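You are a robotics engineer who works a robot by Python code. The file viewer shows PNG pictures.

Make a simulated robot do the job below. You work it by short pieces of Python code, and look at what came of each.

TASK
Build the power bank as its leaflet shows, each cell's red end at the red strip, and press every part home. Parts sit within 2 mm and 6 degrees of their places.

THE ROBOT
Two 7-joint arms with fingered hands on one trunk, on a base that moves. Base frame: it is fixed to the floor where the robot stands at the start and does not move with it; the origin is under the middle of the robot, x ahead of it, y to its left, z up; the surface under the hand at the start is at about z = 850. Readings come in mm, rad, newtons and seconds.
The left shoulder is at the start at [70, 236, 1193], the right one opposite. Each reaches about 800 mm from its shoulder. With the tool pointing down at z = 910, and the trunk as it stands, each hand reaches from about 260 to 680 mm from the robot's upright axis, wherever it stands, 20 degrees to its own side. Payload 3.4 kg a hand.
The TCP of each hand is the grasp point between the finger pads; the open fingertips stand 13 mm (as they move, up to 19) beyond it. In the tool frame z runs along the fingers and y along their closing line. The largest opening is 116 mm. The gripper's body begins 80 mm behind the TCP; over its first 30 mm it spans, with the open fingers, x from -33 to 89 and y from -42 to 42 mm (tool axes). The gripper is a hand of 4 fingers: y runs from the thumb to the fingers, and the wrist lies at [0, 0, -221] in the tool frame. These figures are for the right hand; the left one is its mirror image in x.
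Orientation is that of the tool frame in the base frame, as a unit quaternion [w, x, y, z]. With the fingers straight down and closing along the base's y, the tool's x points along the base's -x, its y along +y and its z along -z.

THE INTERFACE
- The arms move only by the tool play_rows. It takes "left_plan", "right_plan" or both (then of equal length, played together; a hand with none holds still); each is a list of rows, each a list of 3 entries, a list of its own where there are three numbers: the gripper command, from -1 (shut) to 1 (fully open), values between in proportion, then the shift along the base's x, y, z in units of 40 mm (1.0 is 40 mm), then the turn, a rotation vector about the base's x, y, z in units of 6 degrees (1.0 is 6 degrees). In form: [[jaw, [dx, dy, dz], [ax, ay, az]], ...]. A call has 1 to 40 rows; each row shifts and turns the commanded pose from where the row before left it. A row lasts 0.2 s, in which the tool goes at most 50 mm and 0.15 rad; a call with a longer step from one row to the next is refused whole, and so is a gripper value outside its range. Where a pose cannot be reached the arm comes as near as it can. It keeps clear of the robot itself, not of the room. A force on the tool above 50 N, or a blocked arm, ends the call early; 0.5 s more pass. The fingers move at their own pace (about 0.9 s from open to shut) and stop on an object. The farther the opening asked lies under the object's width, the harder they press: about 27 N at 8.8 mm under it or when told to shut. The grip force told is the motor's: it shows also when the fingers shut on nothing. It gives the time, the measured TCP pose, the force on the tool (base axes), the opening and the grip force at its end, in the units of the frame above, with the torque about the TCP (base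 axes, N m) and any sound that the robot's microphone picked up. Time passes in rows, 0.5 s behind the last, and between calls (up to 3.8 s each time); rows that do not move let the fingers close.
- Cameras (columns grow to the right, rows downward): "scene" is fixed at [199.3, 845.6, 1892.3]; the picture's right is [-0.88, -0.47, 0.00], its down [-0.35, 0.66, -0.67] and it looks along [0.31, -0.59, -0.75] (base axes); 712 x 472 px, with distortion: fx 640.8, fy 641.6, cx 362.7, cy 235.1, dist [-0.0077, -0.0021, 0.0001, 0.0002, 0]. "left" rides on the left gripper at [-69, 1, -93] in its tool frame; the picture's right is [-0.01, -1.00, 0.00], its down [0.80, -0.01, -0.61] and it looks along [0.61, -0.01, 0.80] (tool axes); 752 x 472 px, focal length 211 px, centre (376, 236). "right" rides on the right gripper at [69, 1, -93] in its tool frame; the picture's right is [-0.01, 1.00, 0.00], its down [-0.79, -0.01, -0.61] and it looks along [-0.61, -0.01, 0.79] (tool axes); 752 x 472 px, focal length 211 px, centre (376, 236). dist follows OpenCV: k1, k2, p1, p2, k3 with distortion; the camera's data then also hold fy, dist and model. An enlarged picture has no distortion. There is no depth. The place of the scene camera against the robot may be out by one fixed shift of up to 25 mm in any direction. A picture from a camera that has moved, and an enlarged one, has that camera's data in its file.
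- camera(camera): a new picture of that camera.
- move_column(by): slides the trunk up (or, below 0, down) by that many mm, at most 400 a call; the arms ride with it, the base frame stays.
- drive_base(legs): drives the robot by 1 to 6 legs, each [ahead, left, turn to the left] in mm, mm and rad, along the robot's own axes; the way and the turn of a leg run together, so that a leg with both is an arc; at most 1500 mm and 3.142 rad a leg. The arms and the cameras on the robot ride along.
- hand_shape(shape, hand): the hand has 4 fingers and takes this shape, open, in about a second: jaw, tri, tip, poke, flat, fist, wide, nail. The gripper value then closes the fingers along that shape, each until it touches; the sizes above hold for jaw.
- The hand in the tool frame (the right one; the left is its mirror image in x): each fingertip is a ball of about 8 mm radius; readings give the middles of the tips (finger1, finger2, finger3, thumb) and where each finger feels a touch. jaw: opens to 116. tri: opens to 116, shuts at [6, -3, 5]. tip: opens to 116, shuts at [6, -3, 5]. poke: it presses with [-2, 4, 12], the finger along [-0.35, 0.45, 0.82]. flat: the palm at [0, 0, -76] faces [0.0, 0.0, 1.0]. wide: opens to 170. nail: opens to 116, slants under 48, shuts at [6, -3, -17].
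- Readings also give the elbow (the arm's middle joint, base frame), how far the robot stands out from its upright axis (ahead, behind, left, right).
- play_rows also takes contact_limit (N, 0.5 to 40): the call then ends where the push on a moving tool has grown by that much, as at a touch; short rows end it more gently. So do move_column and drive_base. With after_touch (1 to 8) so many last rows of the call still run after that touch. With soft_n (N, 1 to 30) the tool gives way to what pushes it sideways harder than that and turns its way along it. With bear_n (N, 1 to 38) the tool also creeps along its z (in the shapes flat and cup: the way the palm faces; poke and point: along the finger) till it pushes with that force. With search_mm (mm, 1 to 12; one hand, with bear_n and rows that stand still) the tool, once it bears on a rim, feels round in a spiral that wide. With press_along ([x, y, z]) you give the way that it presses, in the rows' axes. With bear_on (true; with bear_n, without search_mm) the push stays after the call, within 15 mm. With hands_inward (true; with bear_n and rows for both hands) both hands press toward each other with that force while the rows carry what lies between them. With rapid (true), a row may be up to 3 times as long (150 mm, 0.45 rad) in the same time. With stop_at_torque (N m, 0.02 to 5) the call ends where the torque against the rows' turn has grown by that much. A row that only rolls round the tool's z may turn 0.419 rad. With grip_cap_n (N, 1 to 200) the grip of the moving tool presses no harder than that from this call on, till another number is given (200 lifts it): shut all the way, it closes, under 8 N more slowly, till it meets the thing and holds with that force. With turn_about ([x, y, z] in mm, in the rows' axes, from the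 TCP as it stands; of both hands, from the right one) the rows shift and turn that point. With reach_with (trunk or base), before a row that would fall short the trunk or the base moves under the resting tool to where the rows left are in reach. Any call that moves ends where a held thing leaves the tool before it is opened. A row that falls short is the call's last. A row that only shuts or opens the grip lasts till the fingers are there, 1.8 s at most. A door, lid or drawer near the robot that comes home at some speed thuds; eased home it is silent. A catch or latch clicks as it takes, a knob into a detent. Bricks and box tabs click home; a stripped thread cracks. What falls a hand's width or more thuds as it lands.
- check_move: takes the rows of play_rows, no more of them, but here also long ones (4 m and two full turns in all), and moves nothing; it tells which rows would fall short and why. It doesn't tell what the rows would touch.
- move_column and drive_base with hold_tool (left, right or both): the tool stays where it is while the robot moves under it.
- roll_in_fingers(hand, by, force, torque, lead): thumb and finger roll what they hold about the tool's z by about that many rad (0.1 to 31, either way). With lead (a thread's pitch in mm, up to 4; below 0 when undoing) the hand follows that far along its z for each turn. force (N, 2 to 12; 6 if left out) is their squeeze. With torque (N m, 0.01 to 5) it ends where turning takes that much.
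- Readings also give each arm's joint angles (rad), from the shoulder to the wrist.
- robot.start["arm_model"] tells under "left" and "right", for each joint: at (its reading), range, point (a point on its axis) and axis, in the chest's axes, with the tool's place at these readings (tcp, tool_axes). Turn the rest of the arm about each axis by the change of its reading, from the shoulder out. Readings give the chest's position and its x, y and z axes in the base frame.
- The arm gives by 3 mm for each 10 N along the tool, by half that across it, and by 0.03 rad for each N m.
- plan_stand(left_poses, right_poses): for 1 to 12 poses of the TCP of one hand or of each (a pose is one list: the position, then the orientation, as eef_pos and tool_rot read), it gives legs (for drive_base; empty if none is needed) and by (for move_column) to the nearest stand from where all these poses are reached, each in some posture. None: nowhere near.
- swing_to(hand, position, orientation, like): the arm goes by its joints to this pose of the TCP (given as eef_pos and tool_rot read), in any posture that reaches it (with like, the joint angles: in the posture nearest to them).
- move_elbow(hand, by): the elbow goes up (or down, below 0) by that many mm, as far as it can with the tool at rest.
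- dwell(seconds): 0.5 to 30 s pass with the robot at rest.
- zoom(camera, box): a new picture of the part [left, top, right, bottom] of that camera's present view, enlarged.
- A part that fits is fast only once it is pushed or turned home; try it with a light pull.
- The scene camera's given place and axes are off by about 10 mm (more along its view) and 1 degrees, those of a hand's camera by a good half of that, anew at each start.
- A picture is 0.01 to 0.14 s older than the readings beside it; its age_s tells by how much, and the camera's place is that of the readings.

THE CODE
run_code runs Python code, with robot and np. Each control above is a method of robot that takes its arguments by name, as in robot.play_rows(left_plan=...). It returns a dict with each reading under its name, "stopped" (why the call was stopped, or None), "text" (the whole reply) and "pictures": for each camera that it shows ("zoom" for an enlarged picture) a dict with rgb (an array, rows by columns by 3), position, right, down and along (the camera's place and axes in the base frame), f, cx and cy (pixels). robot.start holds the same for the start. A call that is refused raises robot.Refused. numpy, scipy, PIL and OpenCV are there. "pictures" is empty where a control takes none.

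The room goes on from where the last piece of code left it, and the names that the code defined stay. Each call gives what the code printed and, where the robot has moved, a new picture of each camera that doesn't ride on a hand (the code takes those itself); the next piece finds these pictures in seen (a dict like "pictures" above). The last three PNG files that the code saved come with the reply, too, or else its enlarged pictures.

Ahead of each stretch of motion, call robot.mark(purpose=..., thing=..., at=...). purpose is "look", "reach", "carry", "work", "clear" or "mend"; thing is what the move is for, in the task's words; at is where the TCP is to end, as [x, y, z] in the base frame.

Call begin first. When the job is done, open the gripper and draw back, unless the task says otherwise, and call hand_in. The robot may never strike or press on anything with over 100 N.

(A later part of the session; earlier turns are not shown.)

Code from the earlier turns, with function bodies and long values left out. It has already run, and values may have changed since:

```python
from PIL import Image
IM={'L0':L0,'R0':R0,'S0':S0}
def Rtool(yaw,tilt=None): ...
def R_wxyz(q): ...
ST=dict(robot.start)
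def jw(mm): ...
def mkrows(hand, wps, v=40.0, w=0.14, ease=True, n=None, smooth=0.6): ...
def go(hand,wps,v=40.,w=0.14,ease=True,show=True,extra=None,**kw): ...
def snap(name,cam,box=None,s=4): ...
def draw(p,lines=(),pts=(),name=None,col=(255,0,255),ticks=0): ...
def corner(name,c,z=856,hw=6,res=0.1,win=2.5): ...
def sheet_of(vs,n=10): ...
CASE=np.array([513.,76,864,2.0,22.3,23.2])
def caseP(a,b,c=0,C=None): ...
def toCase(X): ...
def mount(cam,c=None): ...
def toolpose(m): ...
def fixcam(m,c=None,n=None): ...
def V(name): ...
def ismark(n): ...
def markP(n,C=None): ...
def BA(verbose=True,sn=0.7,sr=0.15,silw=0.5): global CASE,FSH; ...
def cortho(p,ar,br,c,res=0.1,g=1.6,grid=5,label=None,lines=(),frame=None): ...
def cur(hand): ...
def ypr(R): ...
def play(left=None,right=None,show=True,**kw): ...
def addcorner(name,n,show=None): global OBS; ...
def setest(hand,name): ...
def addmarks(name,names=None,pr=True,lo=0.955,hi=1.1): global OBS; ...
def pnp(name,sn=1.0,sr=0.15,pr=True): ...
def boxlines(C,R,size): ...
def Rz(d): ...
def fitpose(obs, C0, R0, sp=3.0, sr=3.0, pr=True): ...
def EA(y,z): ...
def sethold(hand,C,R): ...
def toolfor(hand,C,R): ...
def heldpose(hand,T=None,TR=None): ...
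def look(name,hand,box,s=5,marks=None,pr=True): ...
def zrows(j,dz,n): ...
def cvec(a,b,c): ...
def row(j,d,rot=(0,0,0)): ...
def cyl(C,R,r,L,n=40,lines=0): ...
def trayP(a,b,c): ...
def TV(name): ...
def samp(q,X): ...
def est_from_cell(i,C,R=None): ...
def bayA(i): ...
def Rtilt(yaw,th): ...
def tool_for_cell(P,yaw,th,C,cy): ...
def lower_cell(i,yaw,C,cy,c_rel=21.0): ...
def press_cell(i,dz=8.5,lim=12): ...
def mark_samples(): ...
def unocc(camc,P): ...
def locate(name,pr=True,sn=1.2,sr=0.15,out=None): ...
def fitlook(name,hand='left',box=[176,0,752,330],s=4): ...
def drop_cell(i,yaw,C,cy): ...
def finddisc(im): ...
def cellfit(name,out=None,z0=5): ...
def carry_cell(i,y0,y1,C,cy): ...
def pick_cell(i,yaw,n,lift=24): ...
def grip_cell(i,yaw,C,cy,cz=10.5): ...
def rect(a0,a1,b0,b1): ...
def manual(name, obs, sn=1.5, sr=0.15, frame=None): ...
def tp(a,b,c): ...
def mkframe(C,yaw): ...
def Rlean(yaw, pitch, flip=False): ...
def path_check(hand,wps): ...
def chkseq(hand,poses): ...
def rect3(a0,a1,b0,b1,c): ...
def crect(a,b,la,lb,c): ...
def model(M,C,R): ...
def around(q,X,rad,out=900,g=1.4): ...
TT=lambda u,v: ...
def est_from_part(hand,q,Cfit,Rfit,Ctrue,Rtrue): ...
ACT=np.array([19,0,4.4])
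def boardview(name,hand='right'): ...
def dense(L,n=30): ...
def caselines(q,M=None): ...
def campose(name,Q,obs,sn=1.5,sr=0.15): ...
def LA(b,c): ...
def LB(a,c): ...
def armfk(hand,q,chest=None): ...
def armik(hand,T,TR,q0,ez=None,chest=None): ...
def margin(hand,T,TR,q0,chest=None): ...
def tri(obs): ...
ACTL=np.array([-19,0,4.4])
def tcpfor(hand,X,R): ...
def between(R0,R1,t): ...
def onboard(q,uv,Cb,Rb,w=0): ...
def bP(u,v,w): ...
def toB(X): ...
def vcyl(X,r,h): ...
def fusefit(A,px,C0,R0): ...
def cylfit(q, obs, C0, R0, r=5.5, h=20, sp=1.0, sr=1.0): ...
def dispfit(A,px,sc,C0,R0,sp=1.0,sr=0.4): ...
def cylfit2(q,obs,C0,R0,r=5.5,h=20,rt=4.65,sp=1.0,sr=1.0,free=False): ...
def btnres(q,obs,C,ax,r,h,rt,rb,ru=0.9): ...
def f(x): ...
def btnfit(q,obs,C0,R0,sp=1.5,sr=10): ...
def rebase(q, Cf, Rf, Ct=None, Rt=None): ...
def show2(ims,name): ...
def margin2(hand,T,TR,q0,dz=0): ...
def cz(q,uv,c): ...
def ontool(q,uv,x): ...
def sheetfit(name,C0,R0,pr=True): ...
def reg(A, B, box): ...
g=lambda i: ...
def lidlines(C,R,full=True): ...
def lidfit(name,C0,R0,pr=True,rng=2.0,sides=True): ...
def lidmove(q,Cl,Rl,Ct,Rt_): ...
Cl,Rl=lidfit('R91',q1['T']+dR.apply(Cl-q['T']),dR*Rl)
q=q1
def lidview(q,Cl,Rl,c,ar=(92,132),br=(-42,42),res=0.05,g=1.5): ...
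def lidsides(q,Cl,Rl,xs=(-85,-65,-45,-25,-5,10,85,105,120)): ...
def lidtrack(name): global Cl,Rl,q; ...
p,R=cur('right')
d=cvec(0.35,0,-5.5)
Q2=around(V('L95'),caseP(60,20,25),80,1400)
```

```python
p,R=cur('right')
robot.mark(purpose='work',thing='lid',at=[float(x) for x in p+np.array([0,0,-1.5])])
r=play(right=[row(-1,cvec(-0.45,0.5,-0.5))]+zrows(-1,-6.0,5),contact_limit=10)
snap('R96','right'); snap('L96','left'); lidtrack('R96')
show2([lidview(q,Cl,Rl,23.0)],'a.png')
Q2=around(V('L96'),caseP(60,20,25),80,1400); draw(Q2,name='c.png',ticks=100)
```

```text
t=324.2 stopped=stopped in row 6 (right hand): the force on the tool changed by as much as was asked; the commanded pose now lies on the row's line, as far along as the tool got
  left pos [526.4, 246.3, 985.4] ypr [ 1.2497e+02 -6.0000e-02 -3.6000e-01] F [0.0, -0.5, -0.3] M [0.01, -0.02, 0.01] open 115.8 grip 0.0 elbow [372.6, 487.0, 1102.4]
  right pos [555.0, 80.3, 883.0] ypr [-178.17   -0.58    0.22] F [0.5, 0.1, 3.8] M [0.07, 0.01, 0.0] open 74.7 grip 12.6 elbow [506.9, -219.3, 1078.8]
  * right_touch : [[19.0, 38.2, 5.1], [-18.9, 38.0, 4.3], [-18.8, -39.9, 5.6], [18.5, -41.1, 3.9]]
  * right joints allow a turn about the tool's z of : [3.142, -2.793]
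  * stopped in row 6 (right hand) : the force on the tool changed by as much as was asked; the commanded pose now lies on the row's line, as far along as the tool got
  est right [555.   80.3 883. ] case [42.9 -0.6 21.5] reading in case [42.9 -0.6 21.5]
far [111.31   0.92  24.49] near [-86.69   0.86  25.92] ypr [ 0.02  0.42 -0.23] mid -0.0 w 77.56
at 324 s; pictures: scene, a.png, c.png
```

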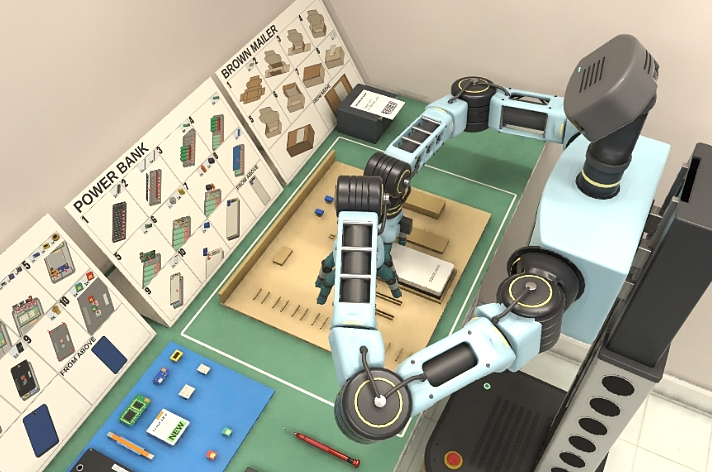

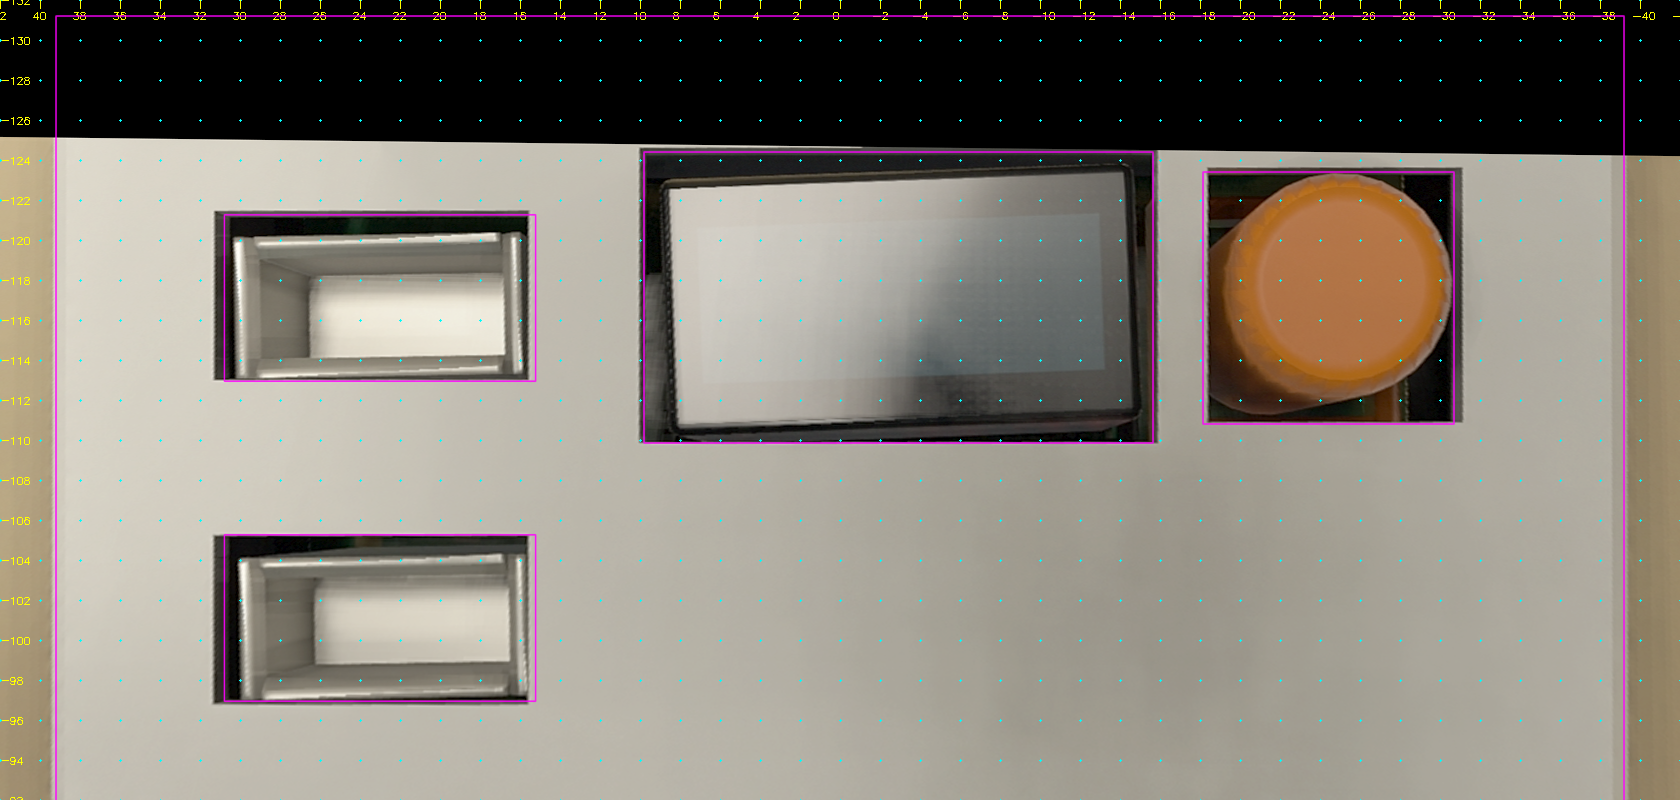

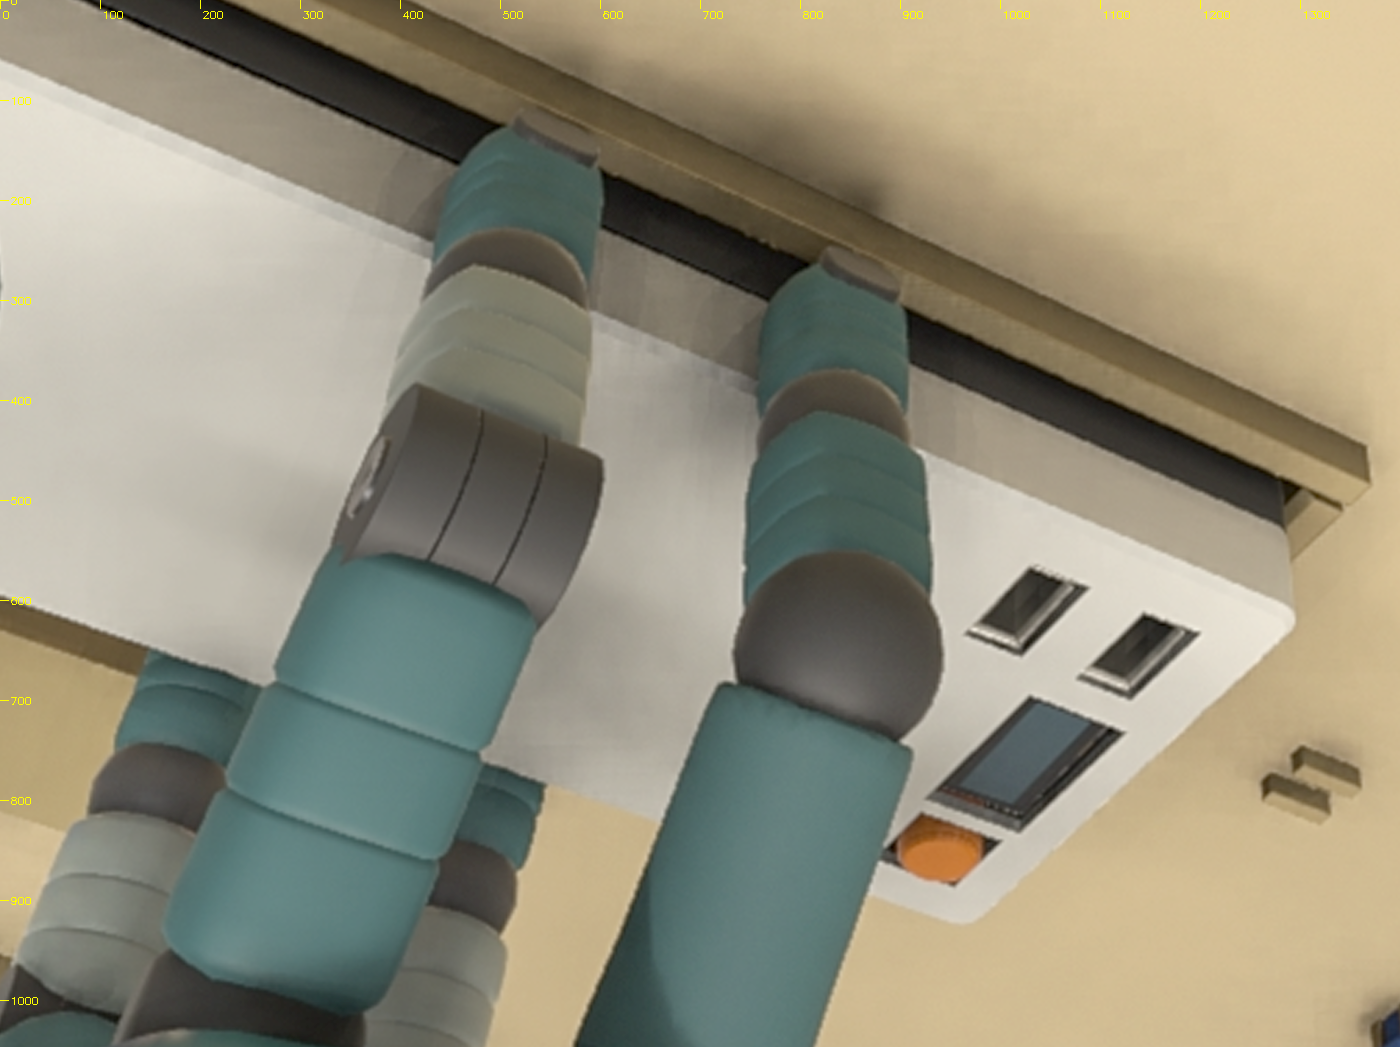

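```python
p,R=cur('right')
# lid top lies at tool z=-0.6; the nails stand 14.3 beyond the TCP
up=15.0
Tp=p+cvec(-26,0,up+4)
robot.mark(purpose='work',thing='lid',at=[float(x) for x in Tp+np.array([0,0,-4.5])])
dr=np.degrees((Rtool(180+CASE[3])*R_wxyz(ST['right_tool_rot']).inv()).as_rotvec()); print(dr)
rows=[row(jw(80),[0,0,0.5]),row(jw(88),[0,0,0]),row(jw(92),[0,0,4]),row(jw(92),cvec(-3,0,9),dr/2),row(jw(88),cvec(-8,0,8),dr/2),row(jw(66),cvec(-9,0,2.5)),row(jw(46),cvec(-6,0,0)),row(jw(34),cvec(0,0,-2)),row(jw(34),cvec(0,0,-3))]
r=play(right=rows)
r=play(right=zrows(jw(34),-13.5,9),contact_limit=18)
snap('R97','right'); snap('L97','left')
Q2=around(V('L97'),caseP(60,20,25),80,1400); draw(Q2,name='c.png',ticks=100)
```

```text
[ 0.23873276 -0.56895295  0.08973167]
t=327.2 stopped=None
  left pos [526.4, 246.3, 985.4] ypr [ 1.2497e+02 -6.0000e-02 -3.6000e-01] F [-0.1, 0.3, 0.2] M [0.0, 0.01, 0.07] open 115.8 grip 0.0 elbow [372.6, 487.0, 1102.4]
  right pos [529.0, 80.5, 901.8] ypr [-178.28   -0.23   -0.  ] F [0.1, 0.4, 0.1] M [-0.02, 0.03, 0.05] open 33.8 grip 0.1 elbow [507.2, -224.2, 1085.5]
  * right joints allow a turn about the tool's z of : [2.967, -2.967]
  * heard : snap
  est right [529.   79.4 902. ] case [16.9 -0.6 40.5] reading in case [16.9  0.5 40.3]
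t=329.5 stopped=stopped in row 9 (right hand): the force on the tool changed by as much as was asked; the commanded pose now lies on the row's line, as far along as the tool got
  left pos [526.5, 246.4, 985.3] ypr [ 1.2497e+02 -6.0000e-02 -3.6000e-01] F [0.5, 0.3, 0.0] M [0.0, 0.01, 0.01] open 115.8 grip 0.1 elbow [372.6, 487.0, 1102.4]
  right pos [528.0, 79.1, 898.8] ypr [-178.28   -0.23   -0.  ] F [-0.5, 0.5, 3.4] M [0.01, -0.02, -0.02] open 34.0 grip 0.1 elbow [508.0, -224.7, 1084.3]
  * right_touch : [[19.3, 26.6, 13.9], [-18.0, 27.1, 13.7], [-16.8, -26.8, 13.6], None]
  * right joints allow a turn about the tool's z of : [2.967, -2.967]
  * stopped in row 9 (right hand) : the force on the tool changed by as much as was asked; the commanded pose now lies on the row's line, as far along as the tool got
  est right [528.   79.1 898.8] case [15.9 -0.9 37.3] reading in case [15.9 -0.9 37.3]
at 330 s; pictures: scene, c.png
```

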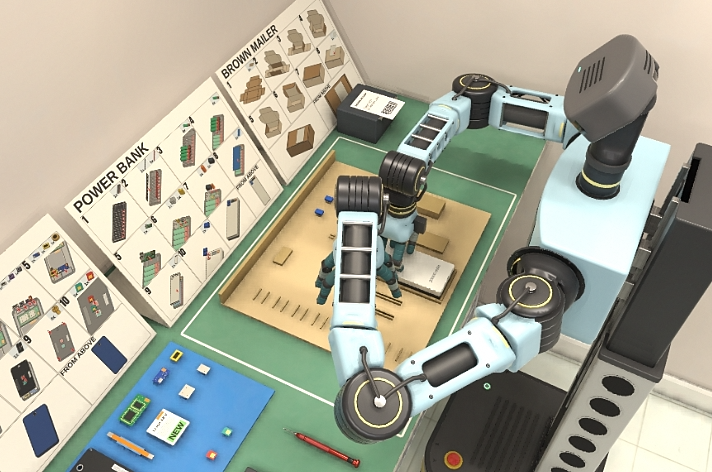

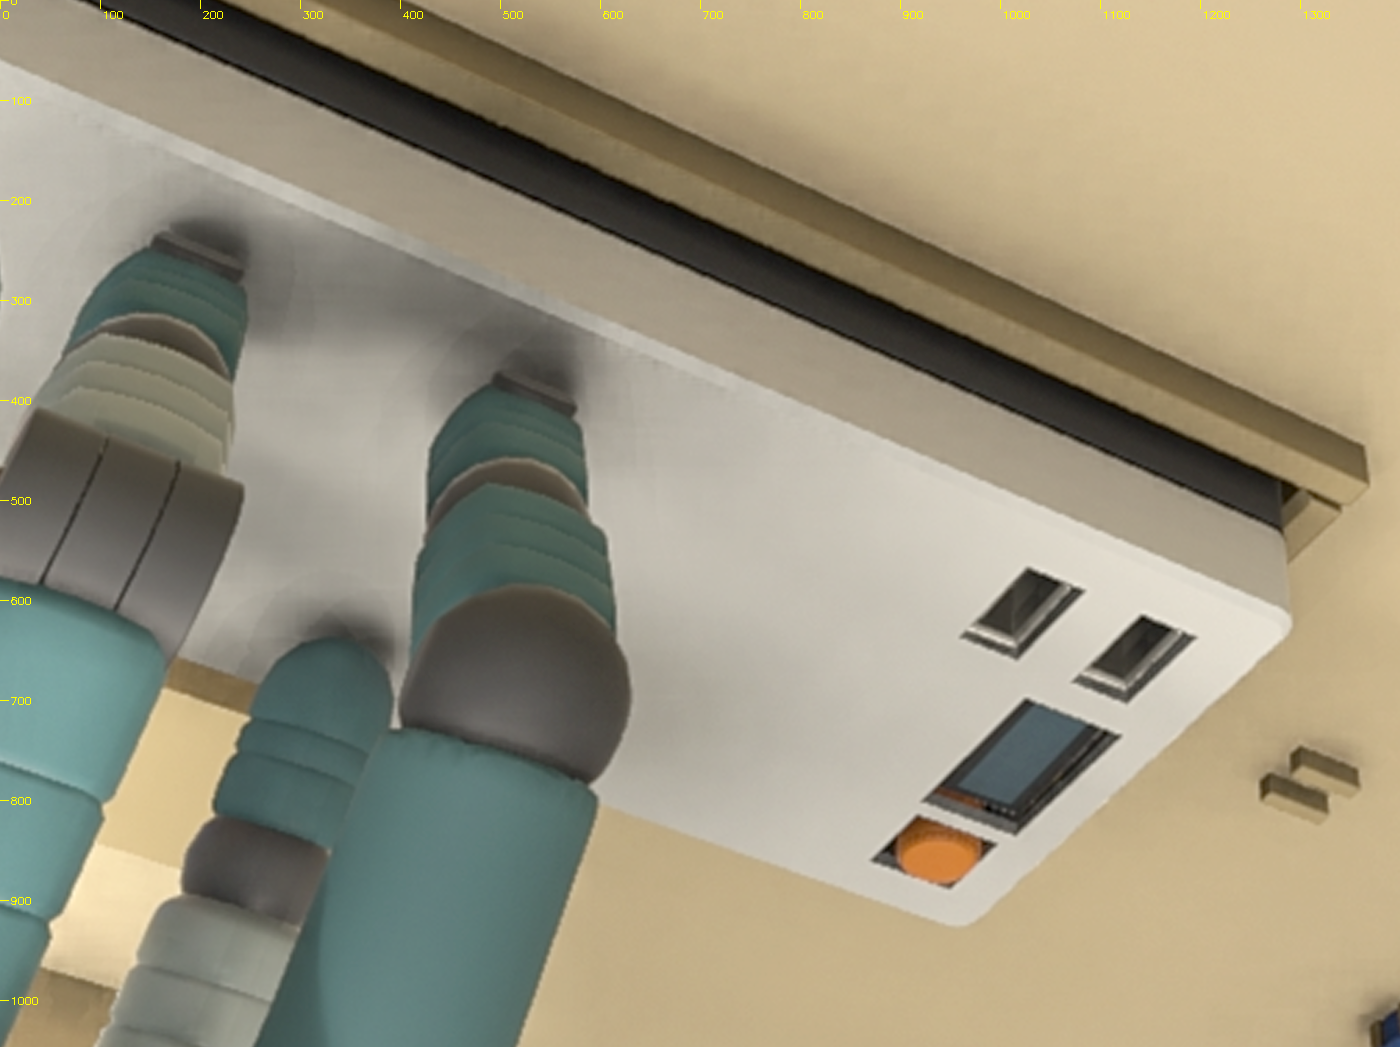

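```python
Q2=around(V('L97'),caseP(110,39,12),28,1100,2.0); a=Q2['rgb']
Q3=around(V('L97'),caseP(-60,39,12),45,1100,2.0); b=Q3['rgb']
show2([a,b],'a.png')
ims=[]
for n in ('R0','R20','R53'):
    v=V(n); print(n,np.round(toCase(v['position'])))
    ims.append(around(v,caseP(233,-82,5),42,640,1.4)['rgb'])
show2(ims,'b.png')
z=robot.zoom(camera='scene',box=[170,195,250,275])['pictures']['zoom']['rgb']
z2=robot.zoom(camera='scene',box=[300,185,350,225])['pictures']['zoom']['rgb']
show2([z,z2],'c.png')
print([k for k in IM])
```

```text
R0 [ -20. -172.  330.]
R20 [ 134. -200.  316.]
R53 [ 135. -135.  111.]
['L0', 'R0', 'S0', 'L0f', 'R0f', 'L1', 'R1', 'R1f', 'S1', 'L1z', 'R1z', 'L1s', 'R1s', 'L2', '_t', 'L3', 'R3', 'L4', 'R4', 'L5', 'L6', 'L7', 'R5', 'L8', 'L9', 'L10', 'R6', 'L11', 'L12', 'S2', 'L13', 'L14', 'L15', 'c', 'L16', 'L17', 'H1', 'H2', 'H3', 'L20', 'R20', 'R20z', 'H4', 'H5', 'H6', 'H7', 'S3', 'R21', 'L21', 'S4', 'R21z', 'R22', 'R23', 'S5', 'R24', 'R25', 'R26', 'L26', 'R30', 'L30', 'S30', 'R31', 'L31', 'R32', 'L32', 'R33', 'L33', 'L34', 'R34', 'L35', 'R35', 'L36', 'R36', 'L37', 'R37', 'L38', 'R38', 'L39', 'R39', 'L40', 'R40', 'L41', 'L42', 'L43', 'S31', 'L44', 'R44', 'R45', 'R46', 'R47', 'R48', 'R49', 'R50', 'S32', 'S33', 'L45', 'L46', 'R51', 'L47', 'R52', 'L48', 'R53', 'L49', 'R54', 'L50', 'L51', 'R55', 'S34', 'L52', 'L53', 'L54', 'L55', 'L56', 'R56', 'L57', 'R57', 'L58', 'R58', 'L59', 'R59', 'R60', 'L61', 'S35', 'R62', 'L62', 'S36', 'R63', 'R64', 'R65', 'R66', 'R67', 'L67', 'R68', 'L68', 'S37', 'R69', 'R70', 'L70', 'R71', 'R72', 'R73', 'R74', 'L74', 'S38', 'R75', 'L75', 'R76', 'L76', 'R77', 'L77', 'R78', 'L78', 'R79', 'L79', 'R80', 'R81', 'L81', 'R82', 'L82', 'R83', 'L83', 'R84', 'L84', 'R85', 'L85', 'R86', 'R87', 'R88', 'R89', 'R90', 'R91', 'L91', 'R92', 'L92', 'R93',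 'L93', 'R94', 'R95', 'L95', 'R96', 'L96', 'R97', 'L97']
at 330 s; pictures: b.png, c.png
```

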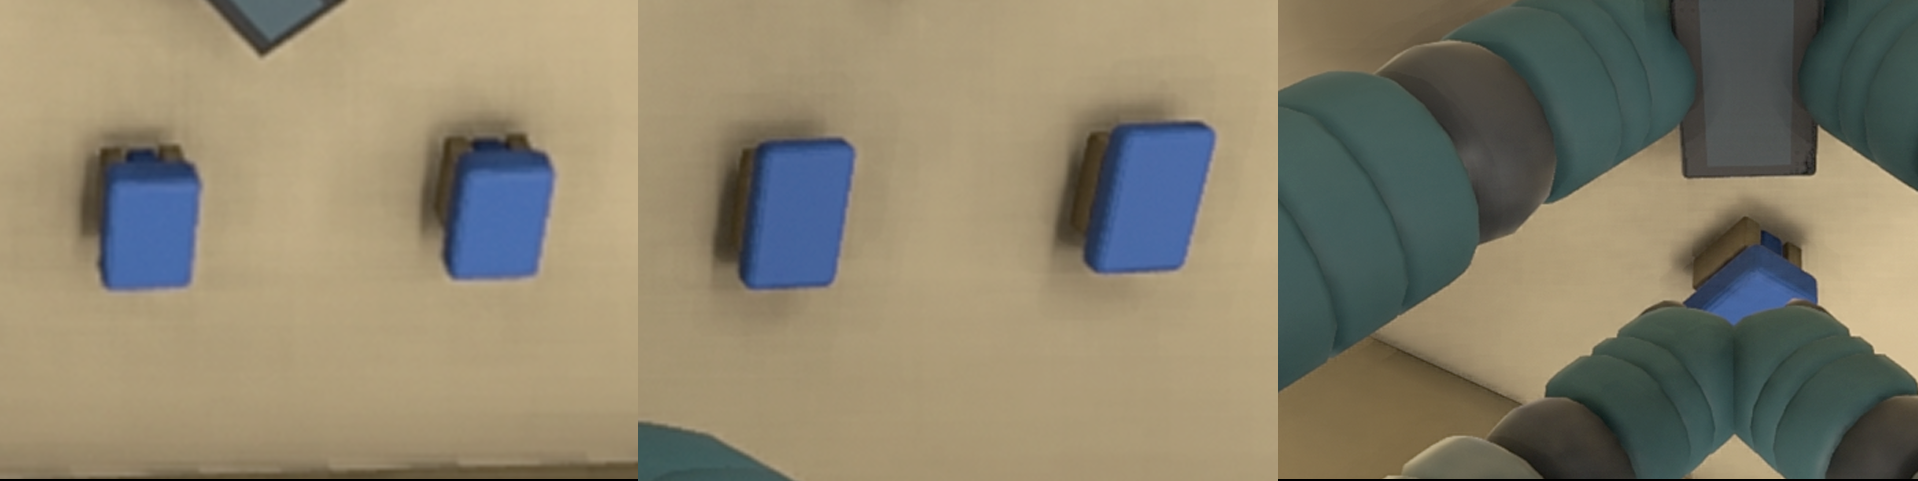

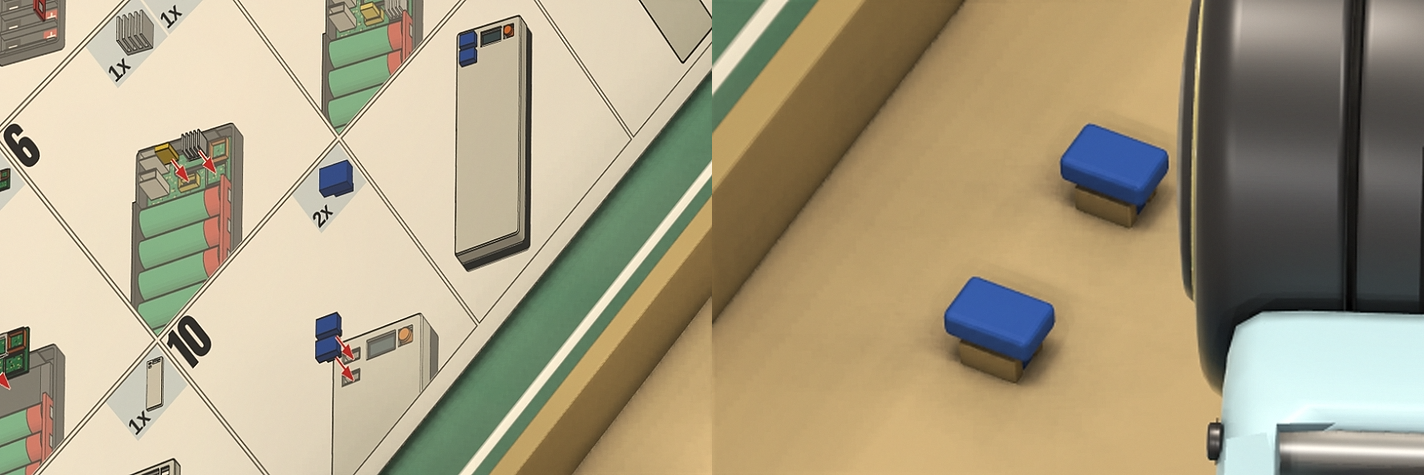

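View a.png

```text
The path a.png is not an absolute path, it should start with `/`. Maybe you meant /a.png?
```

```python
import os; print(os.getcwd())
Q2=around(V('L97'),caseP(110,39,12),28,900,2.0); 
Q3=around(V('L97'),caseP(-60,39,12),45,900,2.0); 
show2([Q2['rgb'],Q3['rgb']],'seam.png')
show2([cortho(V(n),(215,255),(-118,-46),c,0.08,1.3,4) for n,c in (('R0',12),('R20',12))],'b.png')
print(ACT,ACTL)
```

```text
/workdir/runs/start0
[19.   0.   4.4] [-19.    0.    4.4]
at 330 s; pictures: seam.png, b.png
```

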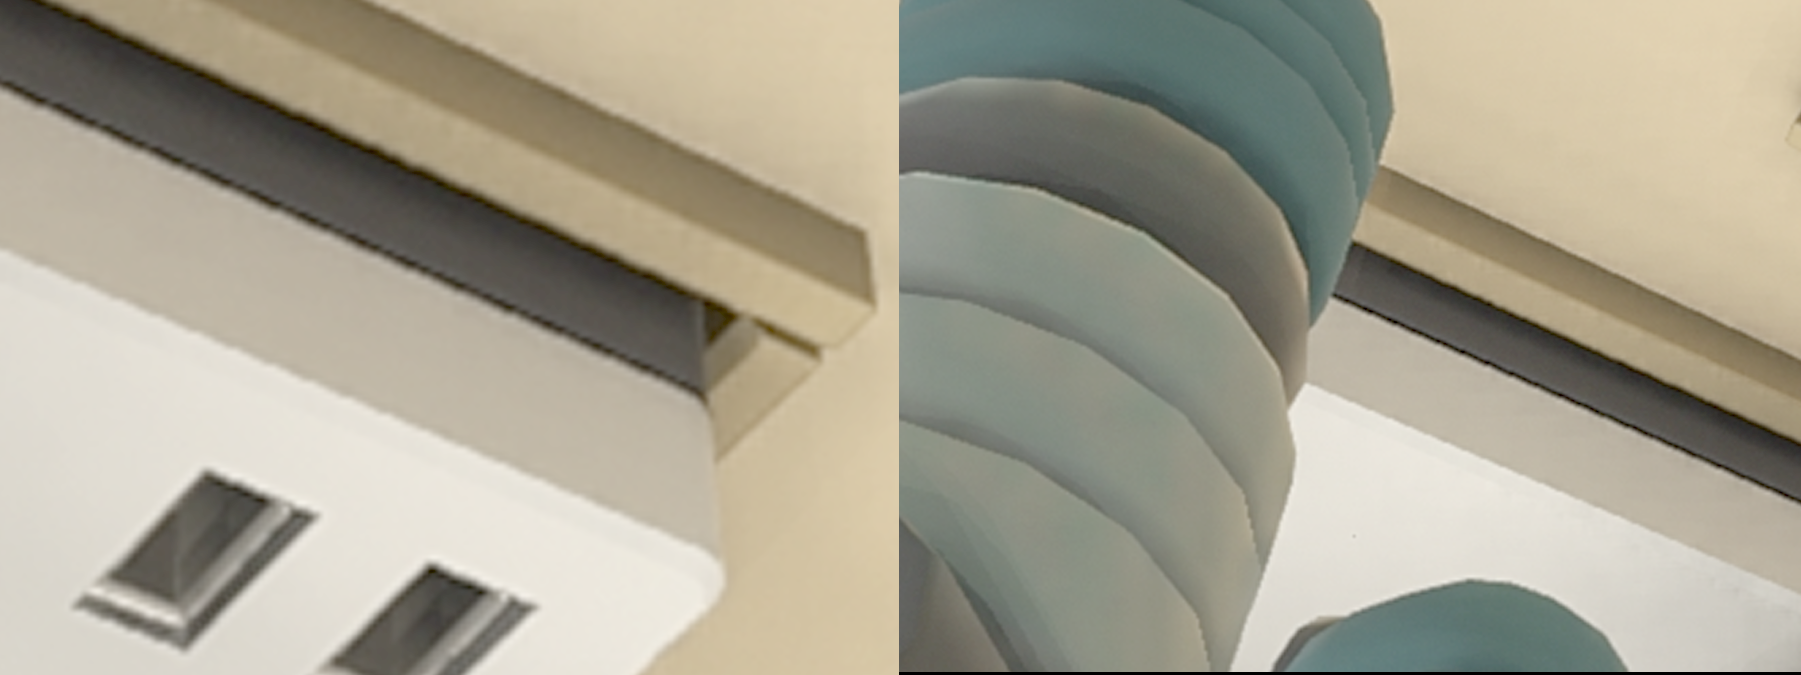

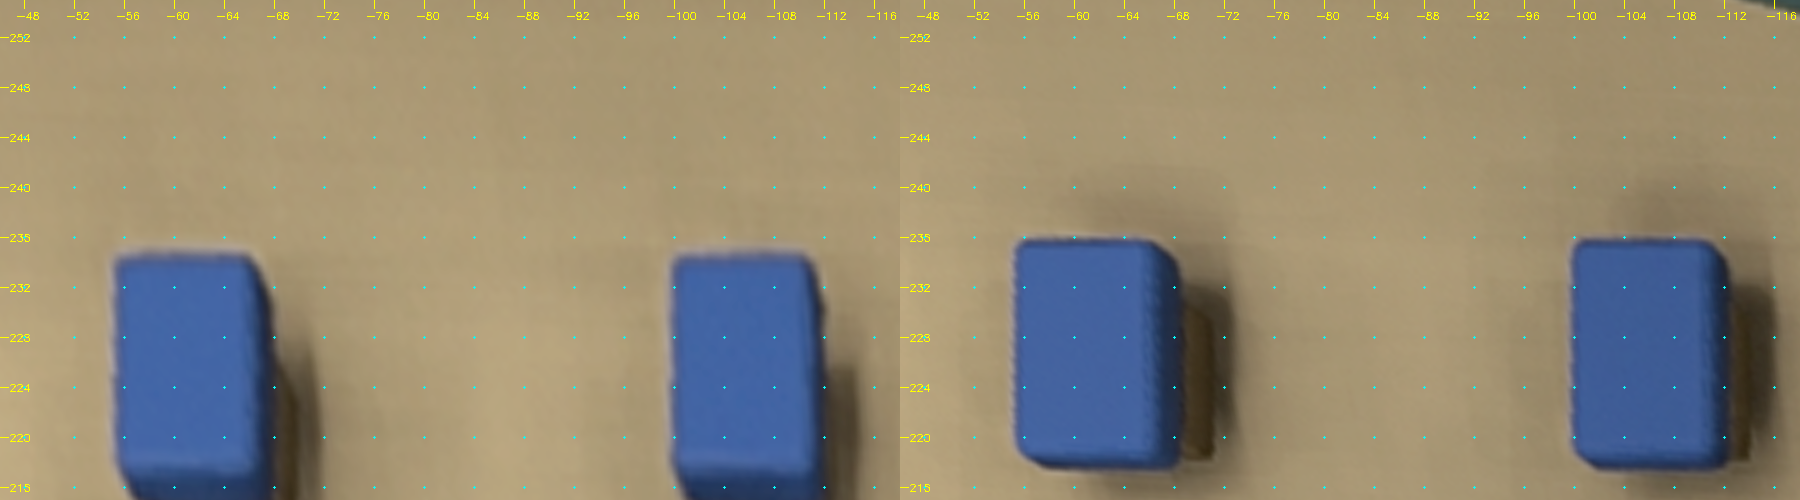

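```python
Rp=Rlean(90+CASE[3],13); Rq=Rlean(180+CASE[3],13)
q0=np.array(ST['right_joint angles'])
for nm,X,R_ in (('cap1',caseP(228,-60,8),Rp),('cap1h',caseP(228,-60,35),Rp),('cap2',caseP(228,-104.6,8),Rp),('t1',caseP(101,23,34),Rq),('t2',caseP(117,23,34),Rq),('t1h',caseP(101,23,55),Rq)):
    T=tcpfor('right',X,R_); print(nm,np.round(T),margin('right',T,R_,q0))
p,R=cur('right')
Th=tcpfor('right',caseP(228,-60,33),Rp)
rows=mkrows('right',[(p+np.array([0,0,20])+cvec(8,0,0),None,jw(34)),(caseP(150,-25,62),between(R,Rp,0.65),jw(34)),(Th+np.array([0,0,8])+cvec(-12,0,0),Rp,jw(34)),(Th,Rp,jw(34))],32,0.145)
print(len(rows)); print(robot.check_move(right_plan=rows)['text'])
```

```text
cap1 [741.  45. 878.] (np.float64(0.398), array([ 1.46, -0.  , -1.39,  0.78, -1.61,  1.47,  0.73]), array([ 505., -196., 1084.]))
cap1h [741.  45. 905.] (np.float64(0.38), array([ 1.44, -0.02, -1.22,  0.78, -1.74,  1.57,  0.73]), array([ 505., -192., 1084.]))
cap2 [743.   0. 878.] (np.float64(0.541), array([ 1.46,  0.16, -1.42,  0.94, -1.56,  1.47,  0.73]), array([ 506., -240., 1084.]))
t1 [595. 105. 904.] (np.float64(0.206), array([ 1.46, -0.14, -1.36,  1.05, -1.57,  1.8 , -0.4 ]), array([ 499., -158., 1084.]))
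t2 [611. 106. 904.] (np.float64(0.187), array([ 1.45, -0.19, -1.33,  0.94, -1.62,  1.82, -0.48]), array([ 496., -146., 1084.]))
t1h [595. 105. 925.] (np.float64(0.129), array([ 1.45, -0.16, -1.27,  1.04, -1.63,  1.88, -0.4 ]), array([ 498., -154., 1084.]))
14
every row is in reach
right fingertips at the last pose, as now bent (base frame): [[719.0, 26.0, 893.0], [717.0, 63.0, 902.0], [767.0, 65.0, 901.0], [769.0, 28.0, 893.0]]
at 330 s; pictures: scene
```

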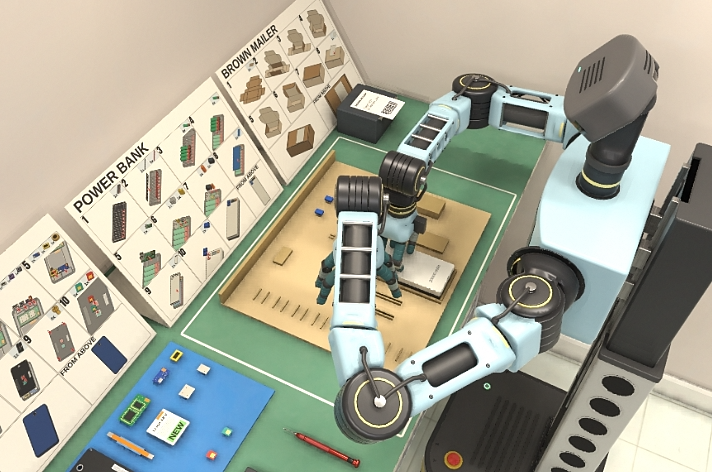

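```python
Rp=Rlean(90+CASE[3],11); Rq=Rlean(180+CASE[3],11)
p,R=cur('right')
Th=tcpfor('right',caseP(228,-60,30),Rp)
robot.mark(purpose='reach',thing='blue cap',at=[float(x) for x in Th])
r=go('right',[(p+np.array([0,0,18])+cvec(6,0,0),None,jw(34)),(caseP(150,-25,60),between(R,Rp,0.68),jw(34)),(Th+np.array([0,0,8])+cvec(-12,0,0),Rp,jw(34)),(Th,Rp,jw(34))],v=32,w=0.145)
snap('R98','right'); q=V('R98'); print(toCase(q['T']+q['TR'].apply(ACT)),ypr(q['TR']))
Q=around(q,caseP(228,-60,6),24,1000); draw(Q,name='a.png',ticks=100)
Image.fromarray(cortho(q,(205,250),(-120,-40),9.7,0.06,1.3,2)).save('b.png')
```

```text
t=332.8 stopped=None
  left pos [526.4, 246.3, 985.4] ypr [ 1.2497e+02 -6.0000e-02 -3.6000e-01] F [-0.1, 0.0, 0.4] M [-0.01, 0.01, 0.0] open 115.8 grip 0.0 elbow [369.7, 487.1, 1101.6]
  right pos [741.5, 45.9, 897.9] ypr [ 91.84 -10.72   0.32] F [0.0, 0.7, 0.2] M [0.01, -0.01, 0.02] open 34.6 grip 0.1 elbow [508.8, -191.4, 1093.5]
  * right joints allow a turn about the tool's z of : [2.269, -3.665]
  est right [741.4  45.  899.4] case [228.  -42.2  37.9] reading in case [228.1 -41.3  36.4]
[227.95737085 -59.91743745  28.85126163] [ 92.04675427 -10.6943573    0.43906261]
at 333 s; pictures: scene, a.png, b.png
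```

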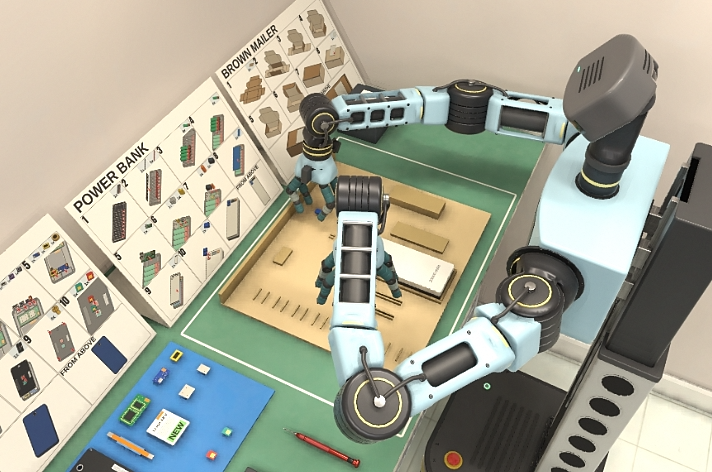

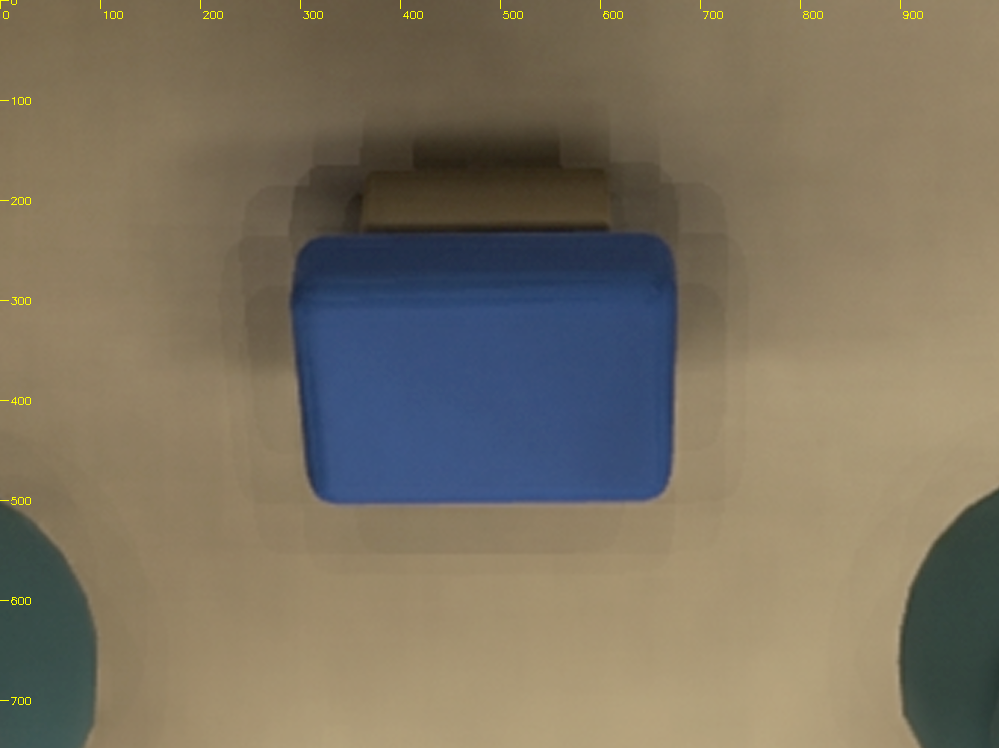

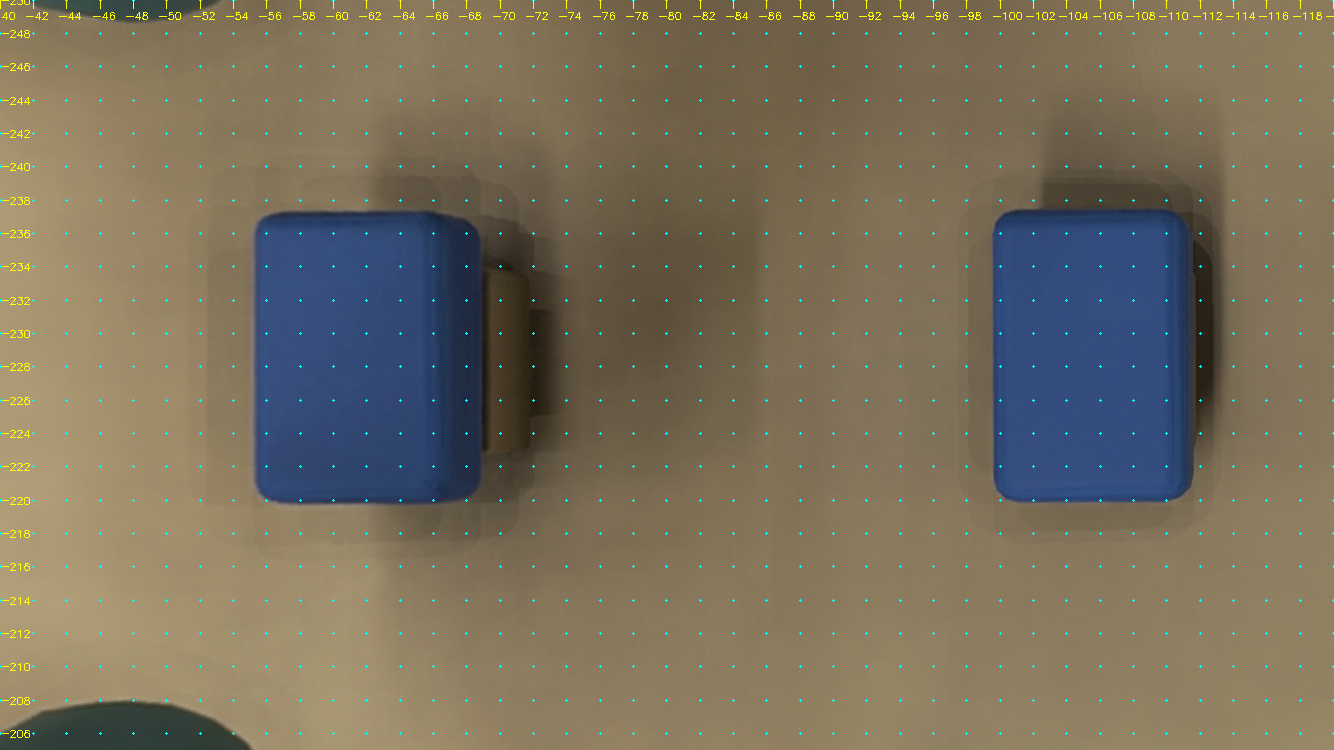

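```python
p,R=cur('right')
A=q['T']+q['TR'].apply(ACT); tgt=caseP(228.6,-60.9,9.2)
dR=Rp*q['TR'].inv(); Tn=p+(tcpfor('right',tgt,Rp)-q['T'])
robot.mark(purpose='reach',thing='blue cap',at=[float(x) for x in Tn])
r=go('right',[(Tn,dR*R,jw(34))],v=6,contact_limit=3)
snap('R99','right'); q=V('R99'); print(toCase(q['T']+q['TR'].apply(ACT)),ypr(q['TR'])); print(ST['right_fingertips'])
Q=around(q,caseP(228,-60,6),28,1000); draw(Q,name='a.png',ticks=100)
Image.fromarray(cortho(q,(200,256),(-120,-40),9.7,0.06,1.3,2)).save('b.png')
```

```text
t=334.2 stopped=None
  left pos [526.4, 246.3, 985.4] ypr [ 1.2497e+02 -6.0000e-02 -3.6000e-01] F [-0.1, 0.2, 0.5] M [0.02, 0.0, -0.04] open 115.8 grip 0.1 elbow [369.7, 487.1, 1101.6]
  right pos [743.4, 43.1, 879.2] ypr [ 91.64 -10.87  -0.16] F [0.7, -0.2, 0.1] M [0.02, 0.01, 0.02] open 34.6 grip 0.0 elbow [508.6, -194.7, 1084.9]
  * right joints allow a turn about the tool's z of : [2.269, -3.665]
  est right [742.1  44.  879.9] case [228.6 -43.2  18.4] reading in case [229.9 -44.1  17.7]
[230.74353329 -61.06510765  10.49761929] [ 91.60601971 -10.89898995  -0.10150867]
[[19.2, 24.9, 4.6], [-19.4, 25.0, 4.1], [-18.7, -24.6, 3.6], [18.3, -25.9, 4.6]]
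at 334 s; pictures: scene, a.png, b.png
```

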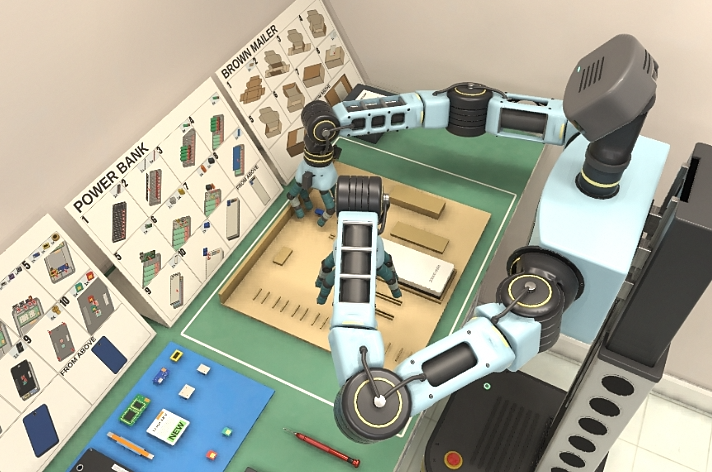

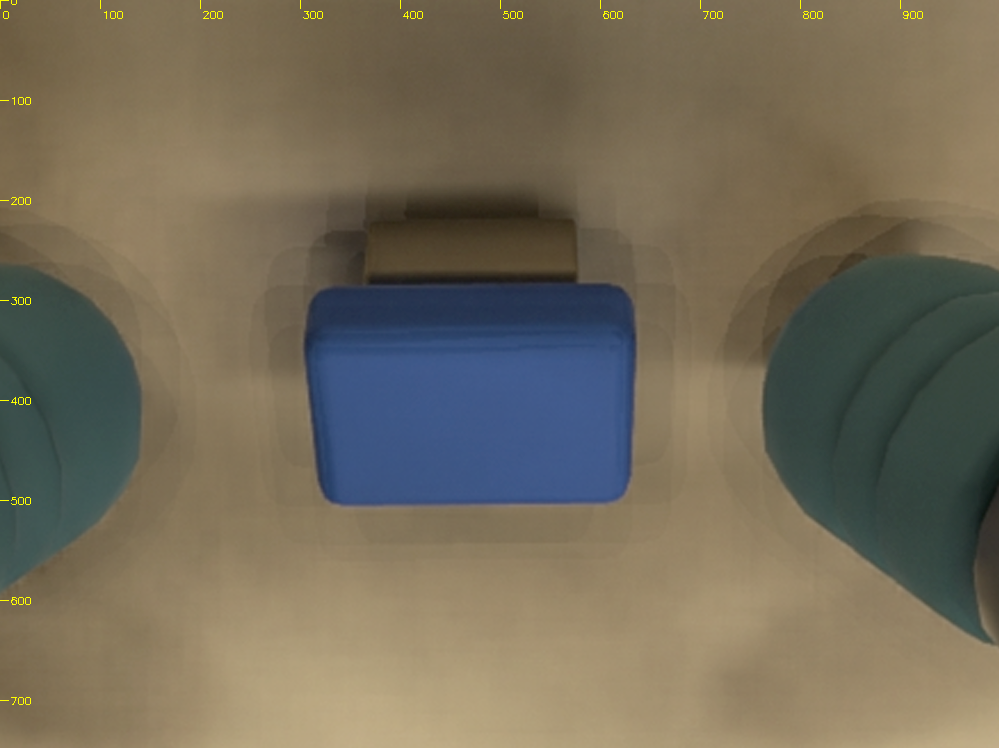

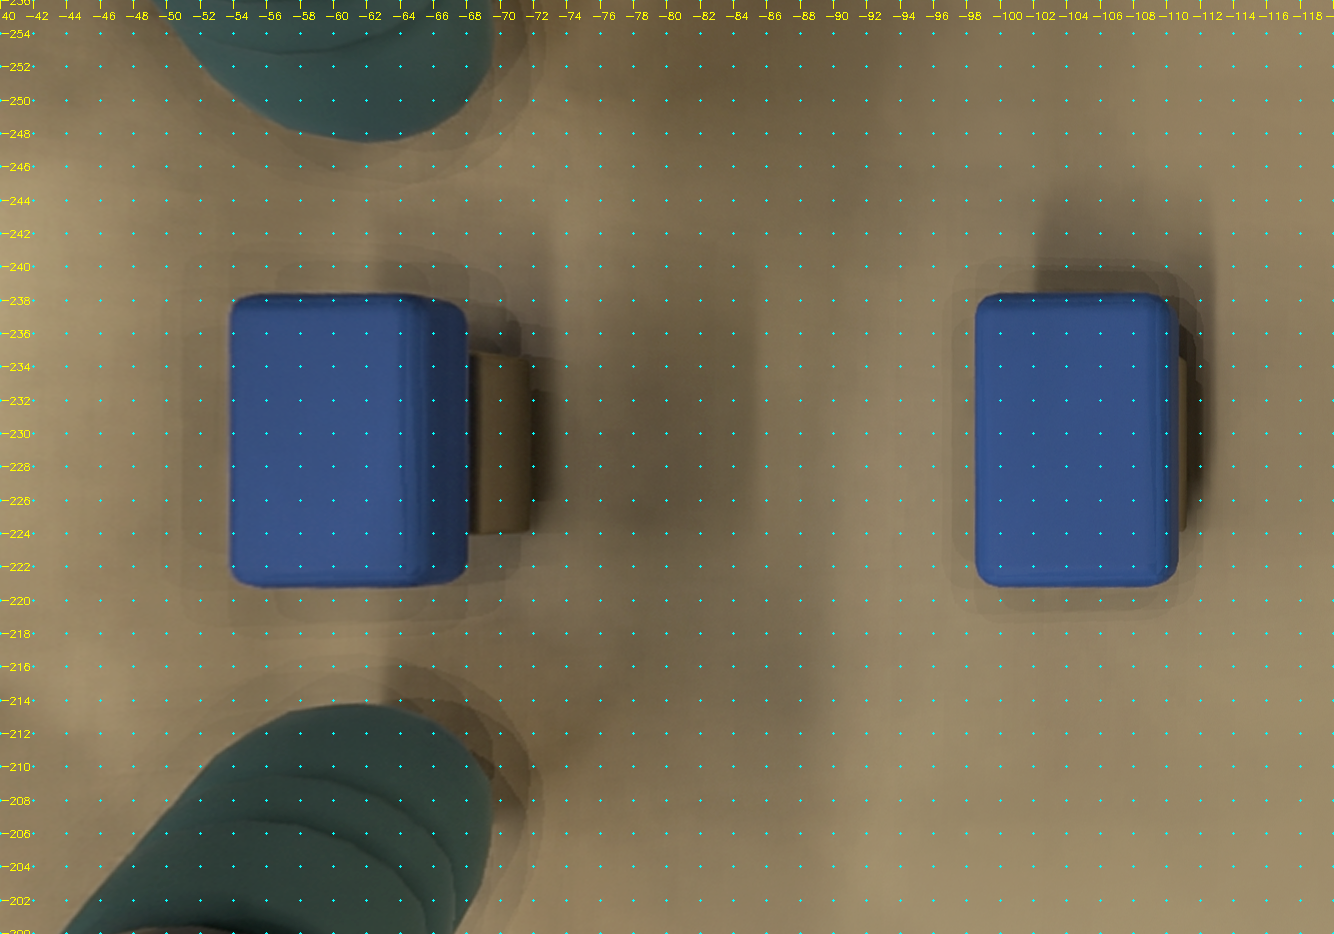

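```python
p,R=cur('right'); d=cvec(-1.1,1.2,-1.3)
robot.mark(purpose='reach',thing='blue cap',at=[float(x) for x in p+d])
r=play(right=[row(jw(30),d*0.6),row(jw(25),d*0.4),row(jw(21),[0,0,0]),row(jw(16),[0,0,0]),row(-1,[0,0,0])],grip_cap_n=8)
snap('R100','right'); q=V('R100'); print(toCase(q['T']+q['TR'].apply(ACT)),ypr(q['TR'])); print(ST['right_fingertips'])
Q=around(q,caseP(228,-60,6),28,1000); draw(Q,name='a.png',ticks=100)
Image.fromarray(cortho(q,(200,256),(-120,-40),9.7,0.06,1.3,2)).save('b.png')
```

```text
t=336.6 stopped=None
  left pos [526.4, 246.3, 985.4] ypr [ 1.2497e+02 -6.0000e-02 -3.6000e-01] F [-0.5, -0.1, -0.3] M [-0.01, 0.01, 0.03] open 115.8 grip 0.0 elbow [369.7, 487.1, 1101.6]
  right pos [741.6, 45.1, 878.1] ypr [ 91.64 -10.87  -0.16] F [-0.1, -0.5, -0.6] M [0.01, 0.04, 0.02] open 14.7 grip 7.6 elbow [506.2, -189.3, 1082.8]
  * left_mean force : [-0.21, 0.07, 0.18]
  * right_mean force : [-0.14, 0.1, 0.04]
  * right_touch : [[19.6, 9.0, 3.9], None, None, [18.6, -8.7, 3.7]]
  * right joints allow a turn about the tool's z of : [2.269, -3.665]
  est right [741.   45.1 878.6] case [227.5 -42.   17.1] reading in case [228.2 -42.1  16.6]
[230.98290805 -58.44020481   9.12111055] [ 91.46723869 -10.91910168  -0.0949917 ]
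[[19.2, 14.4, 3.5], [-19.3, 7.3, 0.6], [-19.4, -6.4, 1.1], [18.3, -15.3, 4.5]]
at 337 s; pictures: scene, a.png, b.png
```

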